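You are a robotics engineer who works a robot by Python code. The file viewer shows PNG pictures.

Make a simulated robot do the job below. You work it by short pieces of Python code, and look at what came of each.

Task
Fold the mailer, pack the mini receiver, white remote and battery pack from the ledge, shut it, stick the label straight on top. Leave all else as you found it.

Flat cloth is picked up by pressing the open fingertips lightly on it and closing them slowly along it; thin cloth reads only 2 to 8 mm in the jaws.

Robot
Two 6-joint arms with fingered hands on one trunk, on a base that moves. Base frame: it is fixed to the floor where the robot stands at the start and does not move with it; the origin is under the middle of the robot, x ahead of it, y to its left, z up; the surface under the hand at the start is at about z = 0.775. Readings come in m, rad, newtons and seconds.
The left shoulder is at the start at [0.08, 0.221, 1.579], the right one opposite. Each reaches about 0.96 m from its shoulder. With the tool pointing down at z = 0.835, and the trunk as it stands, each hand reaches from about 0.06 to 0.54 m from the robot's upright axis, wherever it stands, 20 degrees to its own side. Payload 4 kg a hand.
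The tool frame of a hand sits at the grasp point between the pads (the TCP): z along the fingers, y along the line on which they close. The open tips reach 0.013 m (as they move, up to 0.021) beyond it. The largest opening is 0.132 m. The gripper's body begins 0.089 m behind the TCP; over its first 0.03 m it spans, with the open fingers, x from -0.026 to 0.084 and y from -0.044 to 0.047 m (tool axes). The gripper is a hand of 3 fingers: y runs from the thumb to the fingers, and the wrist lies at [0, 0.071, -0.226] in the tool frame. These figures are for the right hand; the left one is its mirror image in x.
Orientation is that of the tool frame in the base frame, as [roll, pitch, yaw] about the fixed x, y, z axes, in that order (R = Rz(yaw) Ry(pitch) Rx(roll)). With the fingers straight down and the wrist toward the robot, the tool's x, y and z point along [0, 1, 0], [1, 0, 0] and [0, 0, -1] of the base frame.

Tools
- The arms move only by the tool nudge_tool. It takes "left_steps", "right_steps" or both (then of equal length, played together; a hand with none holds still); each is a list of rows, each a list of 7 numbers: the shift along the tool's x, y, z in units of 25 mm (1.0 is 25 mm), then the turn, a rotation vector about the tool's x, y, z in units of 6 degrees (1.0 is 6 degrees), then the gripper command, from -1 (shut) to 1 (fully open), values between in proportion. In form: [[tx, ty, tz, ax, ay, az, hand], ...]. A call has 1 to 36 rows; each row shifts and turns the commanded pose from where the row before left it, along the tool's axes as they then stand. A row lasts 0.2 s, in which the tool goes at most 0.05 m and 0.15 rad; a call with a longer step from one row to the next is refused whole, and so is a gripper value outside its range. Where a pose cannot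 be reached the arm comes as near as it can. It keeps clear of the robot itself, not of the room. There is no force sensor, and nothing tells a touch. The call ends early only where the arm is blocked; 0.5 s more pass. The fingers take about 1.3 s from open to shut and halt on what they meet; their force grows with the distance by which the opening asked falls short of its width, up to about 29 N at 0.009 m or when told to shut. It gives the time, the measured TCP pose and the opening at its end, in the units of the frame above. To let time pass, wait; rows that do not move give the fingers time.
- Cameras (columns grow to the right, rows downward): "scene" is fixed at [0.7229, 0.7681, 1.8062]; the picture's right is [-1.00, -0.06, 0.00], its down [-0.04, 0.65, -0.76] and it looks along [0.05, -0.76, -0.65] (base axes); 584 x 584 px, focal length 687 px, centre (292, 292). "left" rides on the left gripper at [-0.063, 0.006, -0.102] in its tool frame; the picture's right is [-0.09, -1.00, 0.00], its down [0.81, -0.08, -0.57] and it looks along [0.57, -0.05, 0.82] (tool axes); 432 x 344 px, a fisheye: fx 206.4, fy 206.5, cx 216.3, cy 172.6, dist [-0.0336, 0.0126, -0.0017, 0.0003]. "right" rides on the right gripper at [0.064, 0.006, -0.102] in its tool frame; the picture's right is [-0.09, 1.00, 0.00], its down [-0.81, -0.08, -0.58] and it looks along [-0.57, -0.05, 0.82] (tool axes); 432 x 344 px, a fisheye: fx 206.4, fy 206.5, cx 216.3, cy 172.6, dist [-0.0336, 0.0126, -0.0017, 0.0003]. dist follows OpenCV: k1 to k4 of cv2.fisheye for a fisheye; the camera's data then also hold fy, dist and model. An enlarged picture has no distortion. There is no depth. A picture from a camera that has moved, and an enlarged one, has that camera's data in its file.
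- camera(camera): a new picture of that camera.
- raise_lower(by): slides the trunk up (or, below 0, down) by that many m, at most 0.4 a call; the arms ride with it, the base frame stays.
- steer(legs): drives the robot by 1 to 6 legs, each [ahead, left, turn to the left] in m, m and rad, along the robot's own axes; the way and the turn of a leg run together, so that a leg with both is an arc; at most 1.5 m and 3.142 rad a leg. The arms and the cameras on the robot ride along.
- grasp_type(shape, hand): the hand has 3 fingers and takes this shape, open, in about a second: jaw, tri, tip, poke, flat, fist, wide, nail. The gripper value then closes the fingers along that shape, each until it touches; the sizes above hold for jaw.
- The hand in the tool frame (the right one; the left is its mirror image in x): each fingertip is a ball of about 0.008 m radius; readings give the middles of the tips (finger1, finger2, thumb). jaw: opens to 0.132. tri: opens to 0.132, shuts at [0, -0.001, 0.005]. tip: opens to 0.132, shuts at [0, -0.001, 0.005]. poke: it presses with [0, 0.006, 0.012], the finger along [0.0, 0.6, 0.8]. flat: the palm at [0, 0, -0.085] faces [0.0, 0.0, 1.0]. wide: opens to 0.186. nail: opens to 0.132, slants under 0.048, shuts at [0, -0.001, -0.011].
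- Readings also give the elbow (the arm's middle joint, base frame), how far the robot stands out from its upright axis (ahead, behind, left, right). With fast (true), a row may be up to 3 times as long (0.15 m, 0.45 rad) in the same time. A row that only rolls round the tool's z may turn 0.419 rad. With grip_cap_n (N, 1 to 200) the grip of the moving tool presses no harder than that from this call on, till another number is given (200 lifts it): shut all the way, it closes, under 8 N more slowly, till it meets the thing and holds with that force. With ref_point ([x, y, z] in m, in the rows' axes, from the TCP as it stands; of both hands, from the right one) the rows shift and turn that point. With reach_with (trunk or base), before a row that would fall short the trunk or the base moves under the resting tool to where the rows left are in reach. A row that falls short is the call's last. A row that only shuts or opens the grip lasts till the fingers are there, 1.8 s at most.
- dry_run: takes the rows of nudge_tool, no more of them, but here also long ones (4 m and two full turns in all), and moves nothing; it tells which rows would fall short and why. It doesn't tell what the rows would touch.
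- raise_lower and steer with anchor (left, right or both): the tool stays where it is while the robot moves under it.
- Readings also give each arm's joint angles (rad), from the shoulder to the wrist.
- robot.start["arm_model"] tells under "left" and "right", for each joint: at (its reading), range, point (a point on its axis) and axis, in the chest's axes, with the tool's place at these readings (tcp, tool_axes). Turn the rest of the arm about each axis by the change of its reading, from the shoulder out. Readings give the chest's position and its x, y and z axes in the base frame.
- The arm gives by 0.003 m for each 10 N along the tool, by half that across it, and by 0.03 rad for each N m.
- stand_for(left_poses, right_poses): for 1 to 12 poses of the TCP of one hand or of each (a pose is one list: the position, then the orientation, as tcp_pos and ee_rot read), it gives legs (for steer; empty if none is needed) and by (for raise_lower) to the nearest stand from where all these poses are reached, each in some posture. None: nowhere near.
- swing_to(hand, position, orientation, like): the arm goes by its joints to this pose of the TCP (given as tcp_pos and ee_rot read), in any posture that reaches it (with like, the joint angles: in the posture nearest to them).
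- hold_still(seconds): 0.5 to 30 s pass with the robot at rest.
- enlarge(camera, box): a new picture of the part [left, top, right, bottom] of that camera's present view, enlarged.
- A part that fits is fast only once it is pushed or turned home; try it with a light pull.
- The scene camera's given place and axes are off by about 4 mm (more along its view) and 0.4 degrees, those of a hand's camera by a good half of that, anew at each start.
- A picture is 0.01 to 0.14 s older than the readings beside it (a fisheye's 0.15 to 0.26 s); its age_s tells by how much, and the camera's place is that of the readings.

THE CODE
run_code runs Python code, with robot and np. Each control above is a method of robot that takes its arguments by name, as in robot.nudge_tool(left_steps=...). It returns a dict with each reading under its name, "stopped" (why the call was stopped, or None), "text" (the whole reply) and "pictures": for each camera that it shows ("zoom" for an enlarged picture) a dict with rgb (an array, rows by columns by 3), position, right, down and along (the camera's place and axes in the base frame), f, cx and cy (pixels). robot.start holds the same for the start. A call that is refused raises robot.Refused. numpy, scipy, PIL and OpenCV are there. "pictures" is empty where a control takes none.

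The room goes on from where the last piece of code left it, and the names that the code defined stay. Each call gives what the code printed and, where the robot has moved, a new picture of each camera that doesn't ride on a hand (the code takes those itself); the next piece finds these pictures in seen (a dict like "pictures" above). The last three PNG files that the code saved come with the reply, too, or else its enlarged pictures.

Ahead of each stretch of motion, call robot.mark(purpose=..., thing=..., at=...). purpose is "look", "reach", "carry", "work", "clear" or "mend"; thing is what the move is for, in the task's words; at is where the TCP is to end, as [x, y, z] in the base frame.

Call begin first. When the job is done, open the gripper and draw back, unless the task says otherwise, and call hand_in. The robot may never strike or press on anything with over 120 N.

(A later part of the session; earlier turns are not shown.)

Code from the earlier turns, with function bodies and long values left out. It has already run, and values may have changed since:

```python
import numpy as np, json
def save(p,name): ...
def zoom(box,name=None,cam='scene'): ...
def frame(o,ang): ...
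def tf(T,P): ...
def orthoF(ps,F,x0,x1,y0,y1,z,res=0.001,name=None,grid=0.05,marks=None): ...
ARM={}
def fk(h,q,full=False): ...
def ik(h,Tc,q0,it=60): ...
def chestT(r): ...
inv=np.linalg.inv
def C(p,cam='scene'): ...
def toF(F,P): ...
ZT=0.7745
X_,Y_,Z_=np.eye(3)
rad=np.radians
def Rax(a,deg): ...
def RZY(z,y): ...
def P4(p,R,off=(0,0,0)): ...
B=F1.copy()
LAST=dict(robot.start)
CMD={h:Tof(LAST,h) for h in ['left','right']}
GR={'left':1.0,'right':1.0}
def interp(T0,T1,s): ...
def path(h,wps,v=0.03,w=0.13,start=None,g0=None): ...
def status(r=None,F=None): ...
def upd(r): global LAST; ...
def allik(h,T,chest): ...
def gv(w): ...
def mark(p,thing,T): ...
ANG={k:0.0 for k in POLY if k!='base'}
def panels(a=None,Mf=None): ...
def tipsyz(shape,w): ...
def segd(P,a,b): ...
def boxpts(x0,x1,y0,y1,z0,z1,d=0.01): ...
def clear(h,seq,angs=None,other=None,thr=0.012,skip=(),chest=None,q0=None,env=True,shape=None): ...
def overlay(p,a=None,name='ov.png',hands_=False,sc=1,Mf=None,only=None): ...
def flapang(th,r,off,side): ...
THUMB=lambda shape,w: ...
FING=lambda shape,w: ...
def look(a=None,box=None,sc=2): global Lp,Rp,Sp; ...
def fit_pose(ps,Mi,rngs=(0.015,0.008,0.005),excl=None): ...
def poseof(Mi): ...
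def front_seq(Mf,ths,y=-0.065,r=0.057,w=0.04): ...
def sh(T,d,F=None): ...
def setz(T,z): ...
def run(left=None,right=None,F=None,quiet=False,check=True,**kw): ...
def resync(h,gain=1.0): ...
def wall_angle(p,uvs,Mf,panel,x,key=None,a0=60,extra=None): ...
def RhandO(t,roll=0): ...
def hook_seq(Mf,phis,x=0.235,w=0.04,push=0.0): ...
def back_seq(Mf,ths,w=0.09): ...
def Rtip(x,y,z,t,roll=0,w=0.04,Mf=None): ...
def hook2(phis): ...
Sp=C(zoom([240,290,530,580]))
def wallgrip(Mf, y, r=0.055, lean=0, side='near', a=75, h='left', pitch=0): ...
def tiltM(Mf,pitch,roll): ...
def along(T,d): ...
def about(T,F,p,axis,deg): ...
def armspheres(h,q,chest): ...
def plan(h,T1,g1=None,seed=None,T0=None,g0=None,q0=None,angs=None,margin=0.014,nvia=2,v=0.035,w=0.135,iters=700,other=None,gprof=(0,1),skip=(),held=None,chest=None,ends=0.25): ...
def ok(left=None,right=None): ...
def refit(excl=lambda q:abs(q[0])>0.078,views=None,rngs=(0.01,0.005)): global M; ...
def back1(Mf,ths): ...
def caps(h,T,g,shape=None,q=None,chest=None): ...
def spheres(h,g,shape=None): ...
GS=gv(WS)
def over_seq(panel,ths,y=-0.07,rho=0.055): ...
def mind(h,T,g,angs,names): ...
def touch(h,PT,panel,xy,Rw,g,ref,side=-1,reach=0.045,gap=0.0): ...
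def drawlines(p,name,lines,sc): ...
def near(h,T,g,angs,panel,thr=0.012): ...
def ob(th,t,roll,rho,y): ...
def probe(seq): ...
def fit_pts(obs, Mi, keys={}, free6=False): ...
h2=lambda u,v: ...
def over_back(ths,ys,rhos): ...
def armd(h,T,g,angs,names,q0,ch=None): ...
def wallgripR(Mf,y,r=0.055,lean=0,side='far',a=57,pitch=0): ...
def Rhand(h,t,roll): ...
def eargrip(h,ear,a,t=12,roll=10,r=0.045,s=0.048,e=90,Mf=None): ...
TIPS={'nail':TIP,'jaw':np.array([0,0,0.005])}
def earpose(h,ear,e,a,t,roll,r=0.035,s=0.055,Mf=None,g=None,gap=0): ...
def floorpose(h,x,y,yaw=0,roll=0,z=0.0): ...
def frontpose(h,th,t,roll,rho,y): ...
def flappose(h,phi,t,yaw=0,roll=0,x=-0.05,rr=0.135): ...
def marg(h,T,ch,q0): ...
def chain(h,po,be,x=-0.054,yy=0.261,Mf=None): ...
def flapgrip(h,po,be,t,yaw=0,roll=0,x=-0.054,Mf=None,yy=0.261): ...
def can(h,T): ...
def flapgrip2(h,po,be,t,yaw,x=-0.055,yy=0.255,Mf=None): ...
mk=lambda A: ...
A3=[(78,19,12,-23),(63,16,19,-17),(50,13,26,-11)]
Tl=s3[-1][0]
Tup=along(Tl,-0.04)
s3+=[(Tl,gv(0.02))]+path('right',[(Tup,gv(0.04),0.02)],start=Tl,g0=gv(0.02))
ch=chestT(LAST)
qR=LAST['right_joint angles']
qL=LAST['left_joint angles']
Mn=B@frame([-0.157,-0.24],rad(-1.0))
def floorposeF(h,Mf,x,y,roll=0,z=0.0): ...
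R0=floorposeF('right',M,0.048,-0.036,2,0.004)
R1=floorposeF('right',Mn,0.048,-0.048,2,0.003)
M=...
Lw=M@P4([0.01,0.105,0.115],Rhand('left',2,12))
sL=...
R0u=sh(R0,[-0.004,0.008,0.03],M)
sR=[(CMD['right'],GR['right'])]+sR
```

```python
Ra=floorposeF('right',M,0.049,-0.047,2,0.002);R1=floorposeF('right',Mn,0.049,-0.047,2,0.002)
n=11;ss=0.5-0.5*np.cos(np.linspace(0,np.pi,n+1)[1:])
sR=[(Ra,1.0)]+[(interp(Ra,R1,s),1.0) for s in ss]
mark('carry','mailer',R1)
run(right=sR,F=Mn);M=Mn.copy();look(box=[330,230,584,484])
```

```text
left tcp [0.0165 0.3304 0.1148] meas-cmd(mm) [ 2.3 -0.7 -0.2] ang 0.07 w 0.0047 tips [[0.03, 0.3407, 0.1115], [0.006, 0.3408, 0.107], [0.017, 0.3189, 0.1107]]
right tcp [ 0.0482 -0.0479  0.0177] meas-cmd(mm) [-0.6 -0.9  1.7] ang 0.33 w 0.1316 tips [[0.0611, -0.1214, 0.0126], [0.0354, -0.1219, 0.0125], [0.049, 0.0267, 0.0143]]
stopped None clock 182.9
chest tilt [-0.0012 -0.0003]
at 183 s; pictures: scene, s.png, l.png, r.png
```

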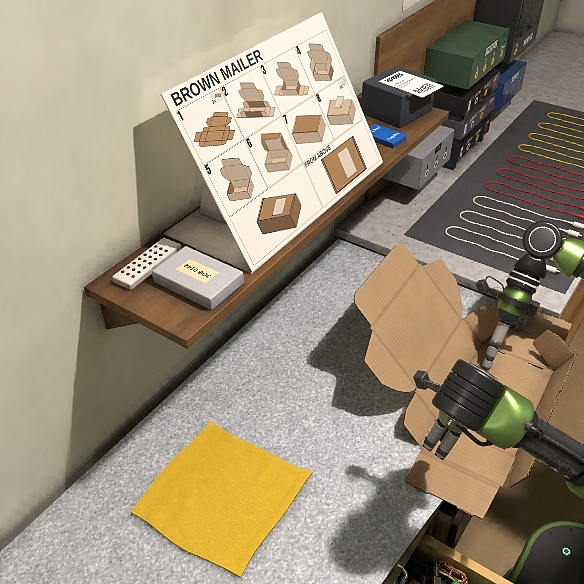

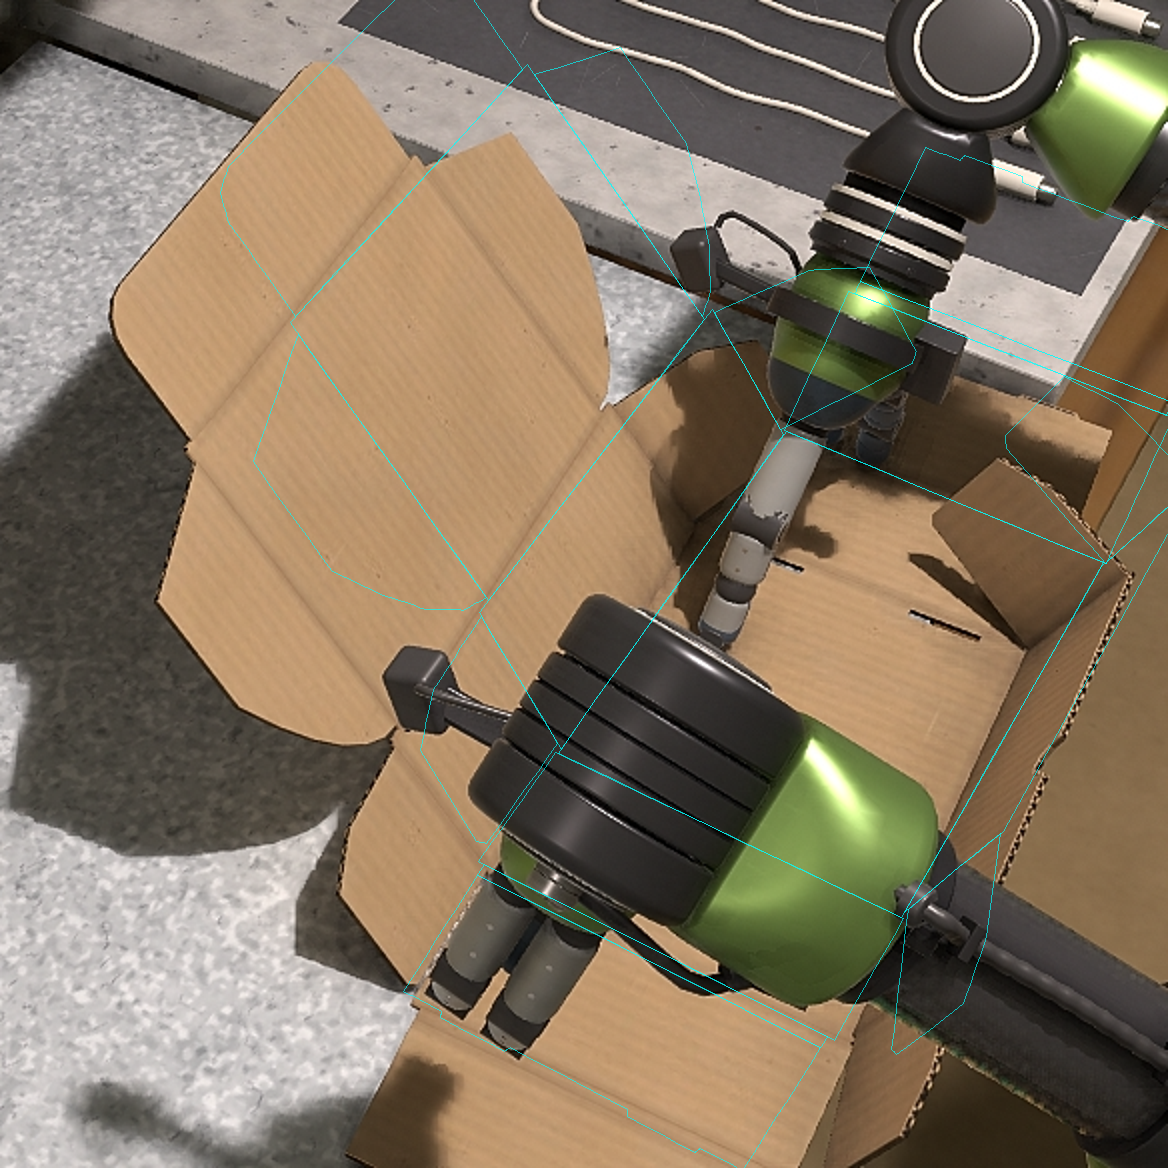

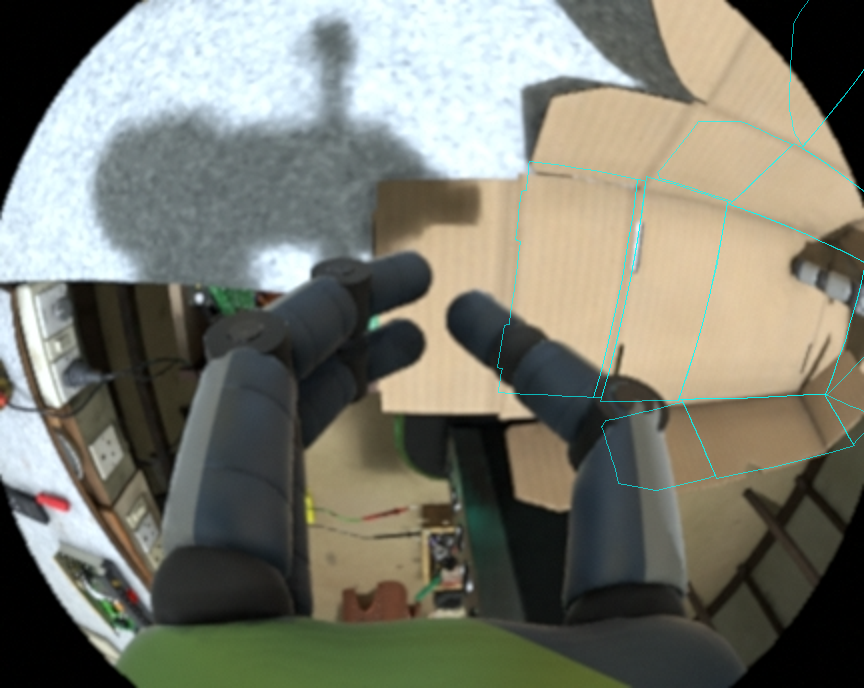

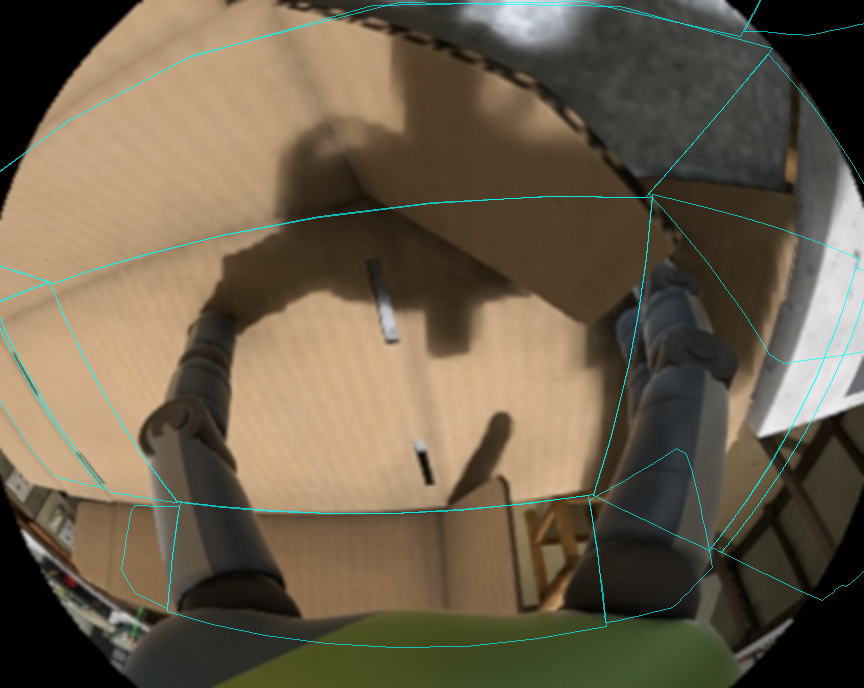

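```python
obs=[(Sp,'base',(0.025,-0.117),h2(803,569)),(Sp,'base',(-0.025,-0.117),h2(910,613)),(Sp,'base',(-0.055,-0.117),h2(980,637)),(Rp,'base',(0.055,-0.117),h2(374,260)),(Rp,'base',(0.025,-0.117),h2(392,341)),(Rp,'base',(-0.025,-0.117),h2(420,442)),(Rp,'base',(-0.055,-0.117),h2(430,484)),
 (Lp,'base',(0.055,0.117),h2(641,221)),(Lp,'base',(0.025,0.117),h2(636,271)),(Lp,'inL',(0.072,0.275),h2(377,181)),(Lp,'inL',(-0.072,0.275),h2(382,412)),(Sp,'inL',(0.072,0.275),h2(347,1154)),
 (Sp,'dustL',(0.27,0.1765),h2(157,600)),(Sp,'dustR',(0.27,-0.1765),h2(511,134)),(Sp,'lid',(0.2985,0.1125),h2(188,447)),(Sp,'front',(-0.1495,-0.1215),h2(1133,575)),(Sp,'feR',(-0.132,-0.1935),h2(1001,460)),(Sp,'feR',(-0.081,-0.192),h2(932,518)),(Rp,'beR',(0.081,-0.192),h2(588,323)),
 (Sp,'inR',(-0.072,-0.275),h2(1111,432)),(Rp,'inR',(0.072,-0.275),h2(795,192))]
Mi=sh(M,[0,0.08,0]);M,a=fit_pts(obs,Mi,{'back':50,'lid':-6,'front':70,'feR':60,'beR':50,'outR':5,'inR':0});ANG.update(a);ANG['spR']=0
status(F=M);print(toF(B,tf(panels()['inR'],[[0.072,-0.275,0],[-0.072,-0.275,0]])))
look(box=[400,250,584,434])
```

```text
res [[-0.5, 2.8], [0.3, 1.7], [-1.4, 2.5], [2.0, -3.3], [2.5, -3.1], [1.1, -2.7], [1.8, -2.0], [-0.4, 0.9], [-0.6, -0.8], [-0.5, -1.8], [0.2, -0.1], [-2.4, 0.3], [0.7, 2.7], [-0.4, 1.2], [1.0, 3.4], [-0.0, -0.4], [0.3, 0.7], [0.5, 2.3], [0.2, 0.2], [0.1, 4.2], [0.8, 0.2]] (array([-0.1553, -0.1612, -0.0005]), np.float64(2.62)) [0. 0. 0.] {'back': np.float64(46.7), 'lid': np.float64(-2.0), 'front': np.float64(65.8), 'feR': np.float64(66.2), 'beR': np.float64(44.5), 'outR': np.float64(-16.6), 'inR': np.float64(52.8)}
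left tcp [0.032  0.2501 0.1148] meas-cmd(mm) [ 2.3 -0.9 -0.2] ang 0.07 w 0.0047 tips [[0.0462, 0.2595, 0.1115], [0.0223, 0.2611, 0.107], [0.0318, 0.2386, 0.1107]]
right tcp [ 0.0398 -0.1294  0.0177] meas-cmd(mm) [-0.7 -0.8  1.7] ang 0.33 w 0.1316 tips [[0.048, -0.2037, 0.0126], [0.0224, -0.2025, 0.0125], [0.0453, -0.055, 0.0143]]
stopped None clock 182.9
[[-0.0716 -0.4157  0.0182]
 [-0.2155 -0.4223  0.0182]]
at 183 s; pictures: s.png, l.png, r.png
```

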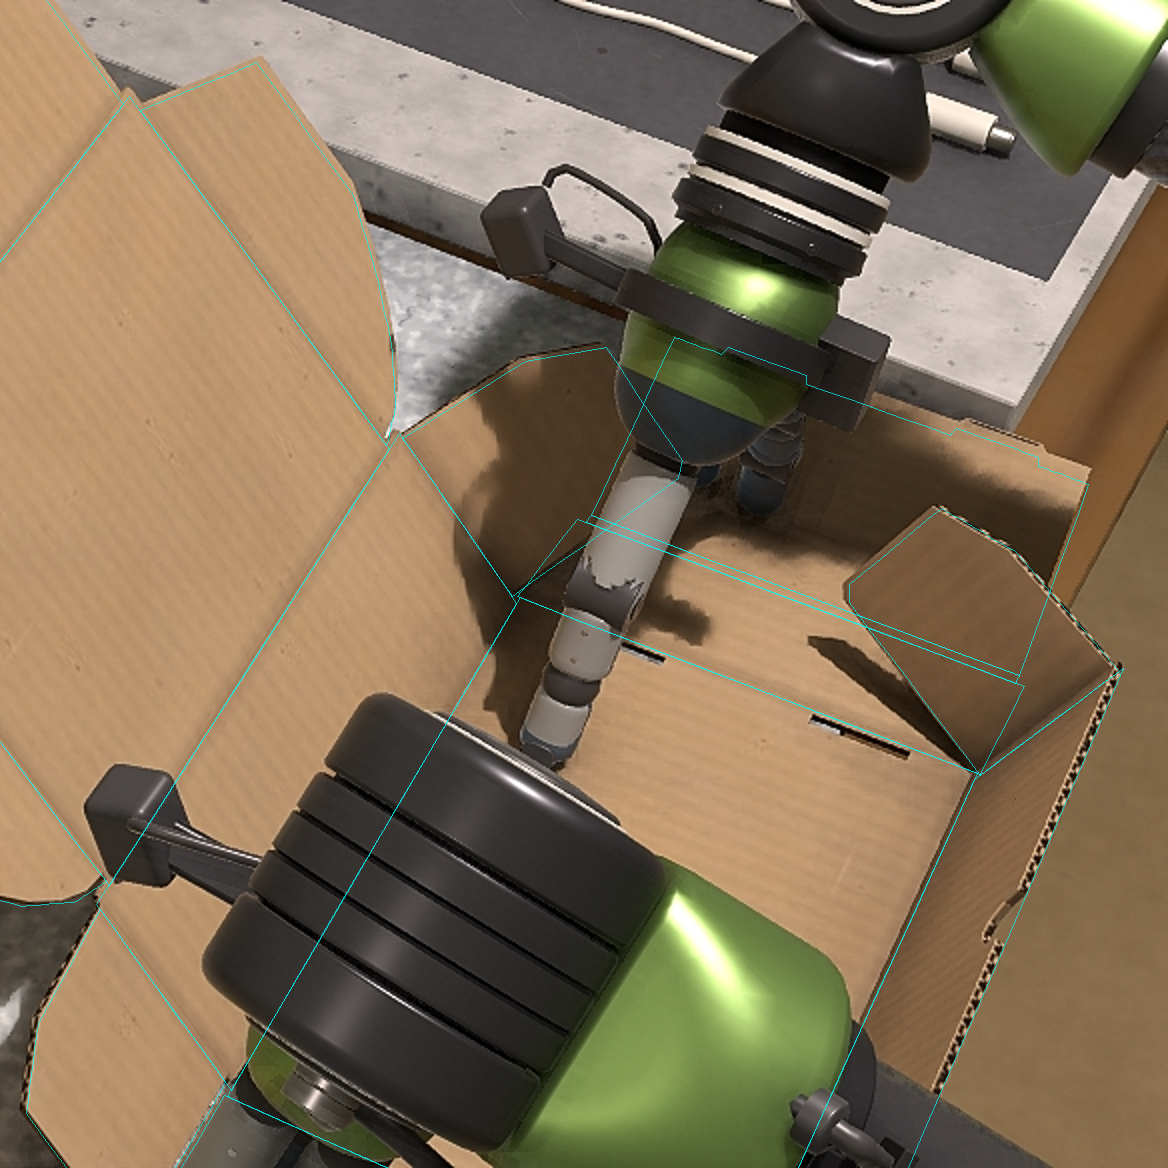

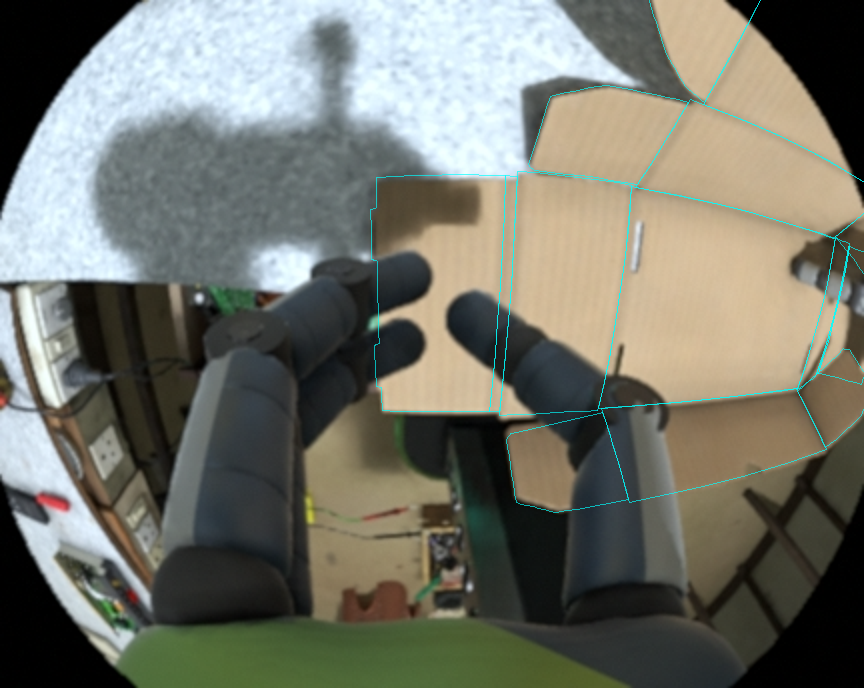

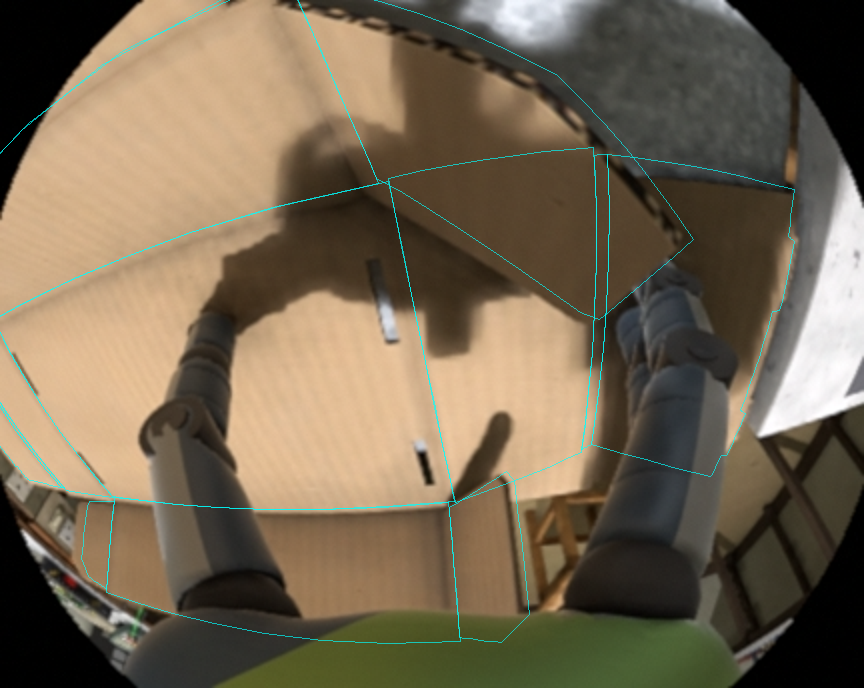

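```python
ANG.update(outR=3,spR=4,inR=5,back=47,lid=-3,front=67,feR=64,beR=46,feL=-15)
def frontgrip(h,po,be,p,y,low='F',x=-0.056,yy=0.25,Mf=None):
    # pinch on the inner wall's front edge; p: pitch against the card, y: turn in its plane from the front toward its end
    Mf=M if Mf is None else Mf;sy=1 if h=='left' else -1;n='L' if h=='left' else 'R'
    PT=panels({'out'+n:po,'sp'+n:be/2,'in'+n:be/2},Mf)['in'+n]
    z=np.array([np.cos(rad(p))*np.cos(rad(y)),-sy*np.cos(rad(p))*np.sin(rad(y)),-np.sin(rad(p))])
    return PT@P4([x,sy*yy,0],RZY(z,-Z_ if low=='F' else Z_),[0,0,0.003])
def margq(h,T,ch,q0):
    q,e=ik(h,inv(ch)@T,q0,200);rng=ARM[h]['rng'];m=np.minimum(q-rng[:,0],rng[:,1]-q);m[2]=9
    return q,('X%d'%(e*1000) if e>2e-3 else '%.2f(J%d|%.1f,%.1f)'%(m.min(),m.argmin()+1,q[0],q[1]))
ch0=chestT(LAST);qL=LAST['left_joint angles'];qR=LAST['right_joint angles']
for dz in (0,0.08,0.16):
    ch=ch0.copy();ch[2,3]+=dz
    print('dz',dz,'beL',[margq('left',earpose('left','beL',e,50,t,ro_,r=0.05,s=0.056),ch,qL)[1] for e,t,ro_ in ((0,50,-15),(0,44,-8),(60,50,0),(110,44,14))],'feL',[margq('left',earpose('left','feL',e,70,t,ro_),ch,qL)[1] for e,t,ro_ in ((-15,35,25),(38,44,14),(95,44,0),(130,40,-12))])
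    for h,q0 in (('left',qL),('right',qR)):
        for y in (20,40,55):
            q=q0;o=[]
            for po,be,p in ((0,0,30),(30,16,20),(60,16,15),(92,16,15)):
                q,s=margq(h,frontgrip(h,po,be,p,y),ch,q);o.append(s)
            print('   ',h,y,o)
```

```text
dz 0 beL ['0.13(J6|0.4,0.3)', '0.15(J6|0.3,0.2)', '0.10(J6|0.4,0.0)', '0.24(J6|0.3,-0.1)'] feL ['X43', 'X31', '0.11(J6|0.4,-0.3)', '0.25(J6|0.2,-0.3)']
    left 20 ['0.25(J6|1.4,-0.7)', '0.24(J2|0.9,-0.9)', 'X14', 'X154']
    left 40 ['0.08(J6|1.2,-0.5)', '0.35(J2|0.9,-0.8)', '0.16(J4|-0.6,-0.9)', '0.29(J4|-1.2,-0.5)']
    left 55 ['X12', '0.30(J6|0.8,-0.7)', '0.07(J4|-0.2,-0.8)', '0.24(J4|-1.1,-0.4)']
    right 20 ['0.28(J6|1.3,-0.5)', '0.31(J6|1.2,-0.7)', '0.23(J2|0.5,-0.9)', '0.36(J4|-1.3,-0.8)']
    right 40 ['0.05(J6|1.2,-0.3)', '0.20(J6|1.0,-0.6)', '0.17(J4|0.4,-0.8)', '0.19(J4|-1.0,-0.7)']
    right 55 ['X31', '0.08(J6|0.9,-0.5)', '0.10(J4|0.3,-0.7)', '0.14(J4|-0.9,-0.5)']
dz 0.08 beL ['0.19(J6|0.4,0.5)', '0.21(J6|0.3,0.3)', '0.12(J6|0.4,0.1)', '0.27(J6|0.3,-0.1)'] feL ['X10', 'X14', '0.14(J6|0.4,-0.2)', '0.29(J6|0.2,-0.2)']
    left 20 ['0.23(J6|1.4,-0.5)', '0.37(J2|0.9,-0.8)', '0.04(J1|1.8,-1.0)', 'X47']
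    left 40 ['0.08(J6|1.2,-0.3)', '0.43(J2|0.9,-0.7)', '0.31(J2|-0.6,-0.8)', '0.30(J7|-1.2,-0.5)']
    left 55 ['X7', '0.37(J6|0.8,-0.6)', '0.31(J4|-0.2,-0.8)', '0.45(J4|-1.1,-0.4)']
    right 20 ['0.26(J6|1.3,-0.3)', '0.32(J6|1.2,-0.6)', '0.33(J2|0.5,-0.8)', '0.45(J2|-1.3,-0.7)']
    right 40 ['0.05(J6|1.2,-0.2)', '0.25(J6|1.0,-0.5)', '0.36(J2|0.4,-0.8)', '0.44(J4|-1.0,-0.7)']
    right 55 ['X23', '0.16(J6|0.9,-0.4)', '0.34(J4|0.3,-0.7)', '0.36(J4|-0.9,-0.6)']
dz 0.16 beL ['X186', 'X129', '0.17(J6|0.4,0.3)', '0.31(J6|0.3,0.0)'] feL ['0.09(J6|0.8,-0.4)', '0.04(J6|0.6,-0.2)', '0.20(J6|0.4,-0.1)', '0.35(J6|0.2,-0.1)']
    left 20 ['0.23(J6|1.4,-0.3)', '0.53(J2|1.0,-0.6)', '0.05(J1|1.8,-0.9)', '0.11(J2|1.7,-1.0)']
    left 40 ['0.13(J6|1.2,-0.1)', '0.50(J6|0.9,-0.6)', '0.41(J2|-0.6,-0.7)', '0.13(J7|-1.2,-0.4)']
    left 55 ['X4', '0.44(J6|0.8,-0.5)', '0.45(J2|-0.2,-0.7)', '0.41(J7|-1.1,-0.4)']
    right 20 ['0.24(J6|1.3,-0.1)', '0.33(J6|1.2,-0.5)', '0.47(J2|0.5,-0.7)', '0.00(J1|1.9,-0.9)']
    right 40 ['X32', '0.31(J6|1.0,-0.4)', '0.45(J2|0.4,-0.7)', '0.34(J7|-1.0,-0.6)']
    right 55 ['X101', '0.25(J6|0.9,-0.4)', '0.52(J2|0.3,-0.6)', '0.62(J4|-0.9,-0.5)']
at 183 s; pictures: none, as the robot has not moved
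```

```python
FLIP=Rax(Z_,180)
FAM={'left':0,'right':0}
def Rhand(h,t,roll,fam=None):
    R=RhandO(t,roll)
    if h=='left': R=np.diag([1,-1,1.])@R@np.diag([-1,1,1.])
    return R@FLIP if (FAM[h] if fam is None else fam) else R
def rollpose(h,t,roll=0,z=0.05,x=-0.005,y=0.12,Mf=None): return (M if Mf is None else Mf)@P4([x,y*(1 if h=='left' else -1),z],Rhand(h,t,roll))
print('flange axis',ARM['right'].keys())
def best(h,T,ch):
    o=[]
    for q in allik(h,T,ch):
        rng=ARM[h]['rng'];m=np.minimum(q-rng[:,0],rng[:,1]-q);m[2]=9
        if q[5]<0: o.append('%.2fJ%d[%.1f,%.1f,%.1f,%.1f]'%(m.min(),m.argmin()+1,q[0],q[1],q[4],q[6]))
    return '/'.join(o) or 'X'
FAM={'left':1,'right':1}
for dz in (0,0.08):
    ch=ch0.copy();ch[2,3]+=dz;print('dz',dz)
    print(' beL',[best('left',earpose('left','beL',e,50,t,ro_,r=0.05,s=0.056),ch) for e,t,ro_ in ((0,55,-15),(60,55,0),(110,50,14))])
    print(' feL',[best('left',earpose('left','feL',e,70,t,ro_),ch) for e,t,ro_ in ((-15,50,15),(38,54,5),(95,50,-6),(130,45,-15))])
    for h in ('left','right'):
        print(' ',h,'flap',[best(h,flapgrip2(h,po,be,t,y_),ch) for po,be,t,y_ in ((0,0,62,0),(30,18,45,-8),(60,20,28,-15),(92,20,12,-22))])
        print(' ',h,'roll',[best(h,rollpose(h,t,ro_,z),ch) for t,ro_,z in ((55,0,0.09),(25,0,0.07),(5,0,0.035))],'eargrip',[best(h,eargrip(h,'beL' if h=='left' else 'beR',a,10,ro_),ch) for a,ro_ in ((50,-5),(90,15))])
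```

```text
flange axis dict_keys(['at', 'ax', 'pt', 'T', 'rng'])
dz 0
 beL ['0.13J6[0.2,0.3,0.2,-1.6]', '0.17J6[0.2,-0.0,0.3,-1.7]', '0.39J6[0.0,-0.2,0.2,-1.5]']
 feL ['0.35J4[0.4,-0.7,0.3,-2.0]', '0.34J6[0.4,-0.5,0.3,-1.9]', '0.10J6[0.1,-0.3,0.2,-1.5]', 'X']
  left flap ['0.23J6[0.7,-0.2,0.3,-2.1]', 'X', 'X', 'X']
  left roll ['0.14J6[0.1,-0.2,0.3,-1.5]', 'X', 'X'] eargrip ['X', '0.10J6[-0.5,-0.2,-0.6,-1.1]']
  right flap ['0.18J6[0.7,-0.1,0.3,-2.3]', 'X', 'X', 'X']
  right roll ['0.06J6[0.2,-0.1,0.3,-1.7]', '0.03J6[-0.2,-0.2,-0.3,-1.6]', '0.01J6[-0.4,-0.1,-0.6,-1.4]'] eargrip ['X', '0.24J6[-0.4,-0.2,-0.6,-1.3]']
dz 0.08
 beL ['0.39J6[0.2,0.3,0.2,-1.7]', '0.39J6[0.2,-0.0,0.3,-1.7]', '0.62J6[0.0,-0.2,0.2,-1.6]']
 feL ['0.50J2[0.4,-0.7,0.3,-2.0]', '0.56J6[0.4,-0.4,0.3,-1.9]', '0.33J6[0.1,-0.3,0.2,-1.6]', '0.17J6[-0.1,-0.2,0.1,-1.4]']
  left flap ['0.45J6[0.7,-0.2,0.3,-2.2]', '0.21J6[0.3,-0.3,0.0,-1.9]', 'X', 'X']
  left roll ['0.36J6[0.1,-0.3,0.3,-1.6]', '0.19J6[-0.3,-0.2,-0.3,-1.3]', '0.07J6[-0.5,-0.1,-0.5,-1.1]'] eargrip ['0.04J6[-0.4,0.1,-0.5,-1.3]', '0.29J6[-0.5,-0.2,-0.6,-1.0]']
  right flap ['0.41J6[0.7,-0.0,0.3,-2.4]', '0.19J6[0.4,-0.1,0.0,-2.1]', 'X', 'X']
  right roll ['0.29J6[0.2,-0.2,0.3,-1.8]', '0.26J6[-0.2,-0.2,-0.3,-1.5]', '0.20J6[-0.4,-0.1,-0.6,-1.3]'] eargrip ['0.13J6[-0.3,0.1,-0.5,-1.5]', '0.44J6[-0.4,-0.2,-0.6,-1.2]']
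at 183 s; pictures: none, as the robot has not moved
```

```python
A=ARM['right'];print(np.round(A['pt'],3).tolist(),np.round(A['ax'],2).tolist(),np.round(A['at'],2),np.round(A['T'],3))
for lab,q1,q2 in (('body',.38,-.42),('ok',.35,-.36),('ok',.48,-.38),('body',.18,-.38),('ok',.17,-.31),('body',-.01,-.37),('ok',-.01,-.29),('body',-.21,-.25),('ok',-.19,-.18),('body',-.37,-.11),('ok',-.32,-.08),('body',-.48,.07),('ok',-.45,.12),('okLow',.09,-.6),('okLow',-.33,-.6),('ok',-.6,.11),('ok',-.42,-.35)):
    T,p,a=fk('right',np.array([q1,q2,0,2.1,1,-1.5,2]),True);print(lab,q1,q2,p[3].round(3),p[4].round(3))
FL=frame([0,0],0);FL=B.copy()
o=orthoF([Lp],B,-1.5,-0.1,-0.8,0.8,-ZT,res=0.002,name='floorL.png',grid=0.2)
```

```text
[[0.075, -0.222, 0.104], [0.075, -0.222, 0.0], [0.152, -0.23, -0.081], [0.36, -0.25, -0.245], [0.457, -0.26, -0.308], [0.682, -0.282, -0.363], [0.637, -0.282, -0.417]] [[0.0, 0.0, -1.0], [-0.1, -1.0, -0.0], [0.0, 0.0, 0.0], [-0.1, -1.0, -0.0], [0.97, -0.1, -0.24], [-0.08, -0.99, 0.07], [-0.64, 0.0, -0.77]] [ 0.1   0.76  0.    0.57 -0.07 -2.02 -0.11] [[-0.     1.     0.005  0.612]
 [ 1.    -0.     0.001 -0.282]
 [ 0.001  0.005 -1.    -0.589]
 [ 0.     0.     0.     1.   ]]
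body 0.38 -0.42 [-0.034 -0.178 -0.358] [ 0.071 -0.22  -0.384]
ok 0.35 -0.36 [-0.015 -0.189 -0.364] [ 0.093 -0.228 -0.383]
ok 0.48 -0.38 [-0.016 -0.174 -0.362] [ 0.085 -0.227 -0.383]
body 0.18 -0.38 [-0.026 -0.203 -0.362] [ 0.086 -0.224 -0.383]
ok 0.17 -0.31 [-0.001 -0.209 -0.369] [ 0.112 -0.228 -0.382]
body -0.01 -0.37 [-0.024 -0.223 -0.363] [ 0.09  -0.222 -0.383]
ok -0.01 -0.29 [ 0.005 -0.223 -0.37 ] [ 0.121 -0.221 -0.381]
body -0.21 -0.25 [ 0.021 -0.234 -0.373] [ 0.135 -0.209 -0.379]
ok -0.19 -0.18 [ 0.047 -0.227 -0.376] [ 0.161 -0.206 -0.373]
body -0.37 -0.11 [ 0.073 -0.223 -0.377] [ 0.181 -0.181 -0.366]
ok -0.32 -0.08 [ 0.084 -0.219 -0.377] [ 0.193 -0.183 -0.363]
body -0.48 0.07 [ 0.133 -0.192 -0.371] [ 0.232 -0.141 -0.34 ]
ok -0.45 0.12 [ 0.151 -0.186 -0.367] [ 0.25  -0.138 -0.331]
okLow 0.09 -0.6 [-0.104 -0.206 -0.331] [ 0.003 -0.215 -0.377]
okLow -0.33 -0.6 [-0.095 -0.28  -0.331] [ 0.006 -0.246 -0.377]
ok -0.6 0.11 [ 0.141 -0.177 -0.368] [ 0.232 -0.115 -0.333]
ok -0.42 -0.35 [-0.009 -0.26  -0.365] [ 0.096 -0.213 -0.383]
at 183 s; pictures: floorL.png
```

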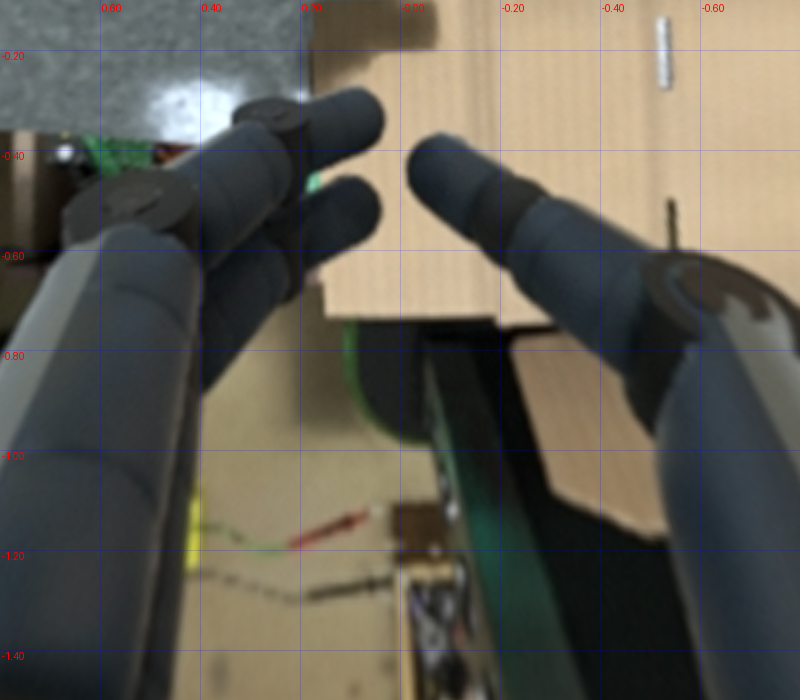

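```python
for dz in (0.14,0.2,0.26):
    ch=ch0.copy();ch[2,3]+=dz;print('dz',dz)
    print(' beL',[best('left',earpose('left','beL',e,48,t,ro_,r=0.05,s=0.056),ch) for e,t,ro_ in ((0,55,-15),(0,52,-5),(60,55,0),(110,50,14))])
    print(' feL',[best('left',earpose('left','feL',e,70,t,ro_),ch) for e,t,ro_ in ((-15,50,15),(38,54,5),(95,50,-6),(130,45,-12))])
    for h in ('left','right'):
        print(' ',h,'flap',[best(h,flapgrip2(h,po,be,t,y_),ch) for po,be,t,y_ in ((0,0,62,5),(30,18,48,5),(60,20,28,5),(92,20,12,5))])
        print(' ',h,'roll',[best(h,rollpose(h,t,ro_,z),ch) for t,ro_,z in ((55,0,0.09),(25,0,0.07),(0,0,0.035))],'eargrip',[best(h,eargrip(h,'beL' if h=='left' else 'beR',a,5,ro_),ch) for a,ro_ in ((50,-5),(90,20))],'floor',best(h,floorposeF(h,M,0.035,0.0),ch),'fam0',best(h,floorposeF(h,M,0.035,0.0)@P4([0,0,0],FLIP),ch))
```

```text
dz 0.14
 beL ['0.28J4[0.2,0.5,0.2,-1.8]', '0.60J4[0.2,0.3,0.2,-1.8]', '0.57J6[0.2,0.0,0.3,-1.8]', '0.79J6[0.0,-0.2,0.2,-1.6]']
 feL ['0.57J2[0.4,-0.6,0.3,-2.1]', '0.72J6[0.4,-0.4,0.3,-2.0]', '0.50J6[0.1,-0.2,0.2,-1.6]', '0.39J6[-0.1,-0.2,0.1,-1.4]']
  left flap ['0.65J6[0.7,-0.1,0.3,-2.2]', '0.57J6[0.4,-0.4,0.2,-1.9]', '0.41J6[-0.1,-0.4,-0.2,-1.4]', '0.07J6[-0.6,-0.3,-0.5,-1.0]']
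  left roll ['0.53J6[0.1,-0.2,0.3,-1.6]', '0.36J6[-0.3,-0.2,-0.2,-1.2]', '0.17J6[-0.6,-0.0,-0.6,-1.0]'] eargrip ['0.16J6[-0.4,0.1,-0.5,-1.2]', '0.41J6[-0.6,-0.2,-0.7,-0.8]'] floor 0.23J6[-0.7,0.3,-0.5,-0.8] fam0 0.94J6[-0.5,0.0,0.7,1.8]
  right flap ['0.62J6[0.7,0.0,0.3,-2.4]', '0.50J6[0.6,-0.2,0.2,-2.1]', '0.46J6[0.1,-0.4,-0.2,-1.7]', '0.21J6[-0.5,-0.3,-0.5,-1.3]']
  right roll ['0.46J6[0.2,-0.1,0.3,-1.8]', '0.43J6[-0.2,-0.2,-0.3,-1.5]', '0.29J6[-0.5,-0.1,-0.6,-1.2]'] eargrip ['0.26J6[-0.3,0.1,-0.6,-1.4]', '0.58J6[-0.5,-0.2,-0.7,-1.0]'] floor 0.27J6[-0.7,0.2,-0.6,-0.9] fam0 0.80J6[-0.4,0.0,0.7,1.7]
dz 0.2
 beL ['X', 'X', '0.77J6[0.2,0.1,0.3,-1.8]', '0.97J6[0.0,-0.1,0.2,-1.6]']
 feL ['0.66J2[0.4,-0.5,0.3,-2.1]', '0.84J2[0.4,-0.3,0.3,-2.0]', '0.68J6[0.1,-0.2,0.2,-1.6]', '0.57J6[-0.1,-0.1,0.1,-1.5]']
  left flap ['0.70J7[0.7,-0.0,0.4,-2.3]', '0.73J6[0.4,-0.3,0.2,-2.0]', '0.57J6[-0.1,-0.4,-0.2,-1.3]', '0.23J6[-0.6,-0.3,-0.4,-0.9]']
  left roll ['0.70J6[0.1,-0.2,0.3,-1.7]', '0.53J6[-0.3,-0.2,-0.2,-1.2]', '0.33J6[-0.6,0.0,-0.5,-0.9]'] eargrip ['0.33J6[-0.4,0.2,-0.5,-1.1]', '0.55J6[-0.6,-0.1,-0.7,-0.6]'] floor 0.22J4[-0.7,0.5,-0.5,-0.6] fam0 0.80J4[-0.5,0.1,0.8,1.7]
  right flap ['0.43J4[0.7,0.2,0.3,-2.4]', '0.67J6[0.6,-0.2,0.2,-2.2]', '0.63J6[0.1,-0.4,-0.2,-1.7]', '0.37J6[-0.5,-0.3,-0.5,-1.2]']
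  right roll ['0.64J6[0.2,-0.1,0.3,-1.9]', '0.60J6[-0.2,-0.1,-0.3,-1.4]', '0.45J6[-0.5,-0.0,-0.6,-1.1]'] eargrip ['0.42J6[-0.3,0.2,-0.6,-1.3]', '0.71J6[-0.5,-0.2,-0.7,-0.8]'] floor 0.48J6[-0.7,0.3,-0.5,-0.8] fam0 0.84J4[-0.4,0.1,0.8,1.5]
dz 0.26
 beL ['X', 'X', '0.42J4[0.2,0.3,0.3,-1.9]', '0.89J4[0.0,-0.0,0.2,-1.7]']
 feL ['0.76J7[0.4,-0.4,0.4,-2.2]', '0.88J4[0.4,-0.2,0.3,-2.1]', '0.86J4[0.1,-0.1,0.2,-1.7]', '0.78J6[-0.1,-0.0,0.1,-1.5]']
  left flap ['X', '0.91J2[0.4,-0.2,0.2,-2.0]', '0.74J6[-0.1,-0.4,-0.2,-1.3]', '0.39J6[-0.6,-0.2,-0.4,-0.9]']
  left roll ['0.89J6[0.1,-0.1,0.3,-1.7]', '0.72J6[-0.3,-0.1,-0.3,-1.1]', '0.53J6[-0.6,0.1,-0.5,-0.8]'] eargrip ['0.55J6[-0.4,0.3,-0.5,-1.0]', '0.71J6[-0.6,-0.0,-0.7,-0.5]'] floor X fam0 0.28J4[-0.5,0.3,1.0,1.3]
  right flap ['X', '0.80J7[0.6,-0.1,0.2,-2.2]', '0.79J6[0.1,-0.3,-0.2,-1.6]', '0.52J6[-0.5,-0.3,-0.5,-1.1]']
  right roll ['0.83J6[0.2,-0.0,0.3,-1.9]', '0.78J6[-0.2,-0.1,-0.3,-1.4]', '0.63J6[-0.5,0.1,-0.6,-0.9]'] eargrip ['0.60J4[-0.3,0.3,-0.6,-1.1]', '0.86J6[-0.5,-0.1,-0.8,-0.7]'] floor X fam0 0.38J4[-0.4,0.3,0.9,1.2]
at 183 s; pictures: none, as the robot has not moved
```

```python
mark('mend','mailer right side wall',sh(CMD['right'],[0,0,0.16]))
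r=upd(robot.raise_lower(by=0.16));print(r['stopped'])
for h in CMD: CMD[h]=sh(CMD[h],[0,0,0.16])
status(F=M);ANG.update(outR=15,spR=3,inR=3)
look(box=[330,230,584,524])
```

```text
None
left tcp [0.0306 0.2489 0.2742] meas-cmd(mm) [ 0.9 -2.1 -0.8] ang 0.07 w 0.0047 tips [[0.0448, 0.2583, 0.2709], [0.0209, 0.2599, 0.2664], [0.0304, 0.2374, 0.2701]]
right tcp [ 0.0398 -0.1309  0.1764] meas-cmd(mm) [-0.7 -2.3  0.4] ang 0.33 w 0.1316 tips [[0.0463, -0.2055, 0.1714], [0.0224, -0.204, 0.1712], [0.0453, -0.0565, 0.173]]
stopped None clock 185.6
at 186 s; pictures: scene, s.png, l.png, r.png
```

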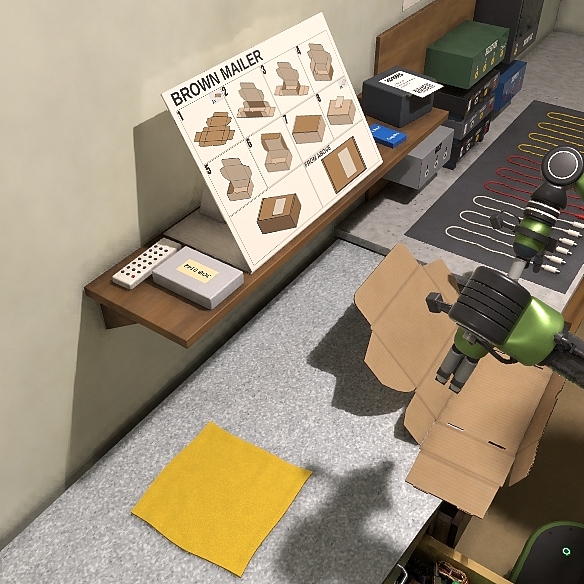

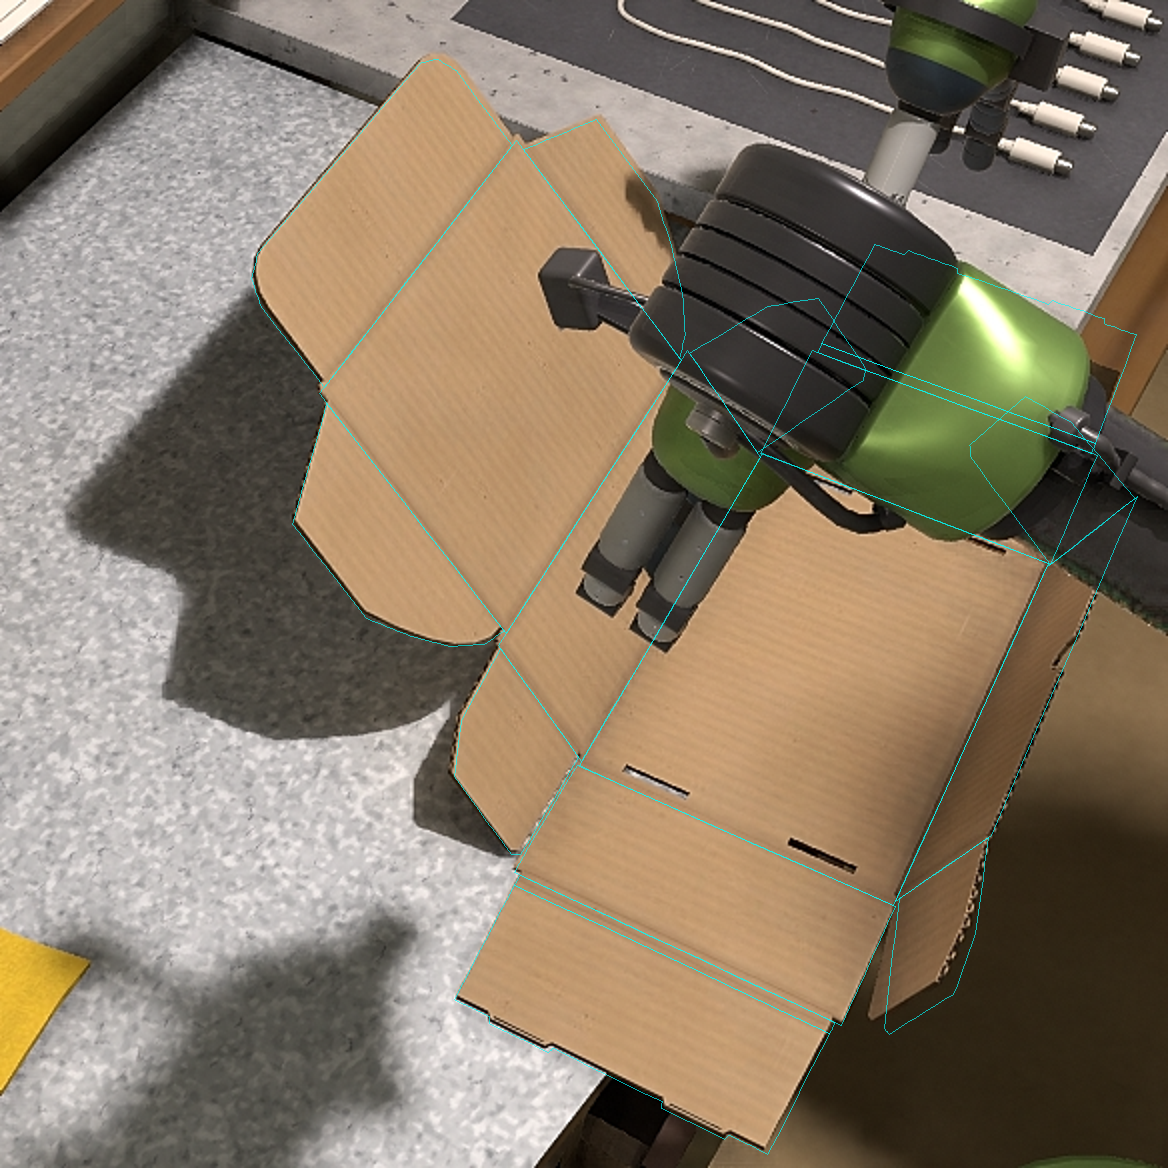

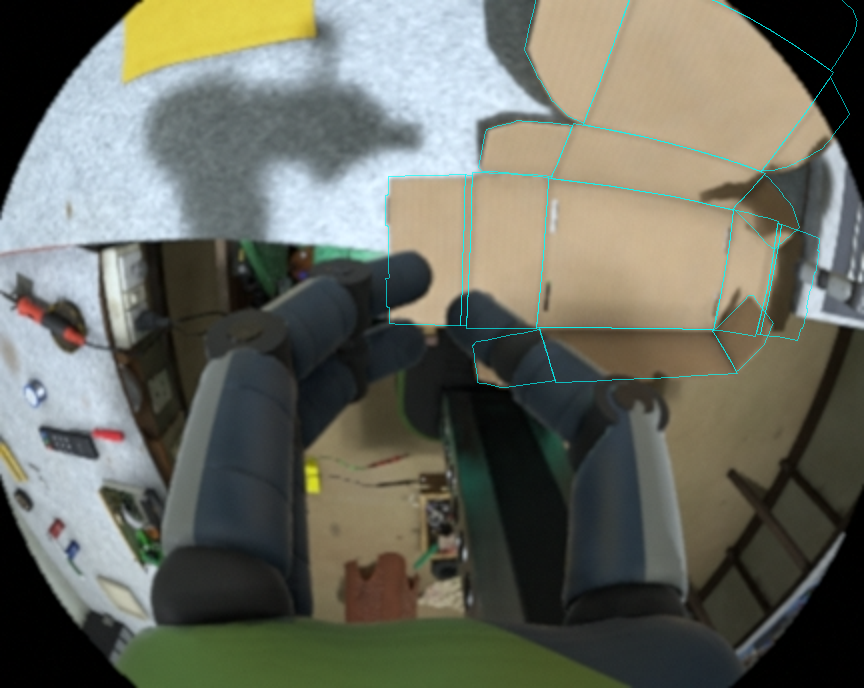

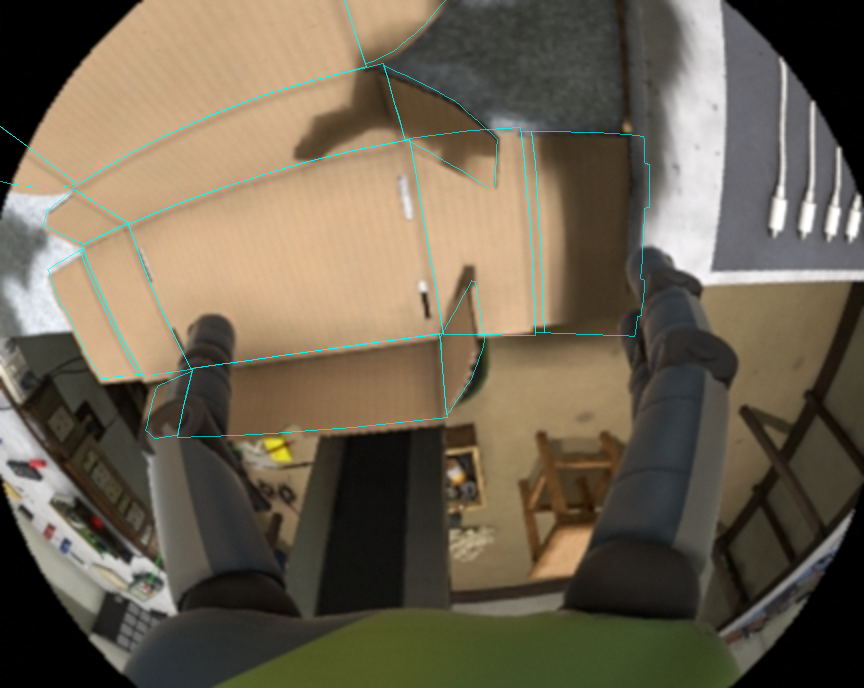

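```python
refit(views=[Sp,Lp,Rp],excl=lambda q:abs(q[0])>0.078 or q[1]<-0.13)
Z1=C(zoom([270,40,370,190],cam='right'),'right');overlay(Z1,{'outR':3,'spR':0,'inR':0},'z1.png',sc=3)
Z2=zoom([530,300,584,354]);save(Z2,'z2.png');print(Z1['rgb'].shape)
```

```text
fit n 21 rms 1.45 (array([-0.1643, -0.1608,  0.001 ]), np.float64(0.94))
(432, 432, 3)
at 186 s; pictures: z1.png, z2.png
```

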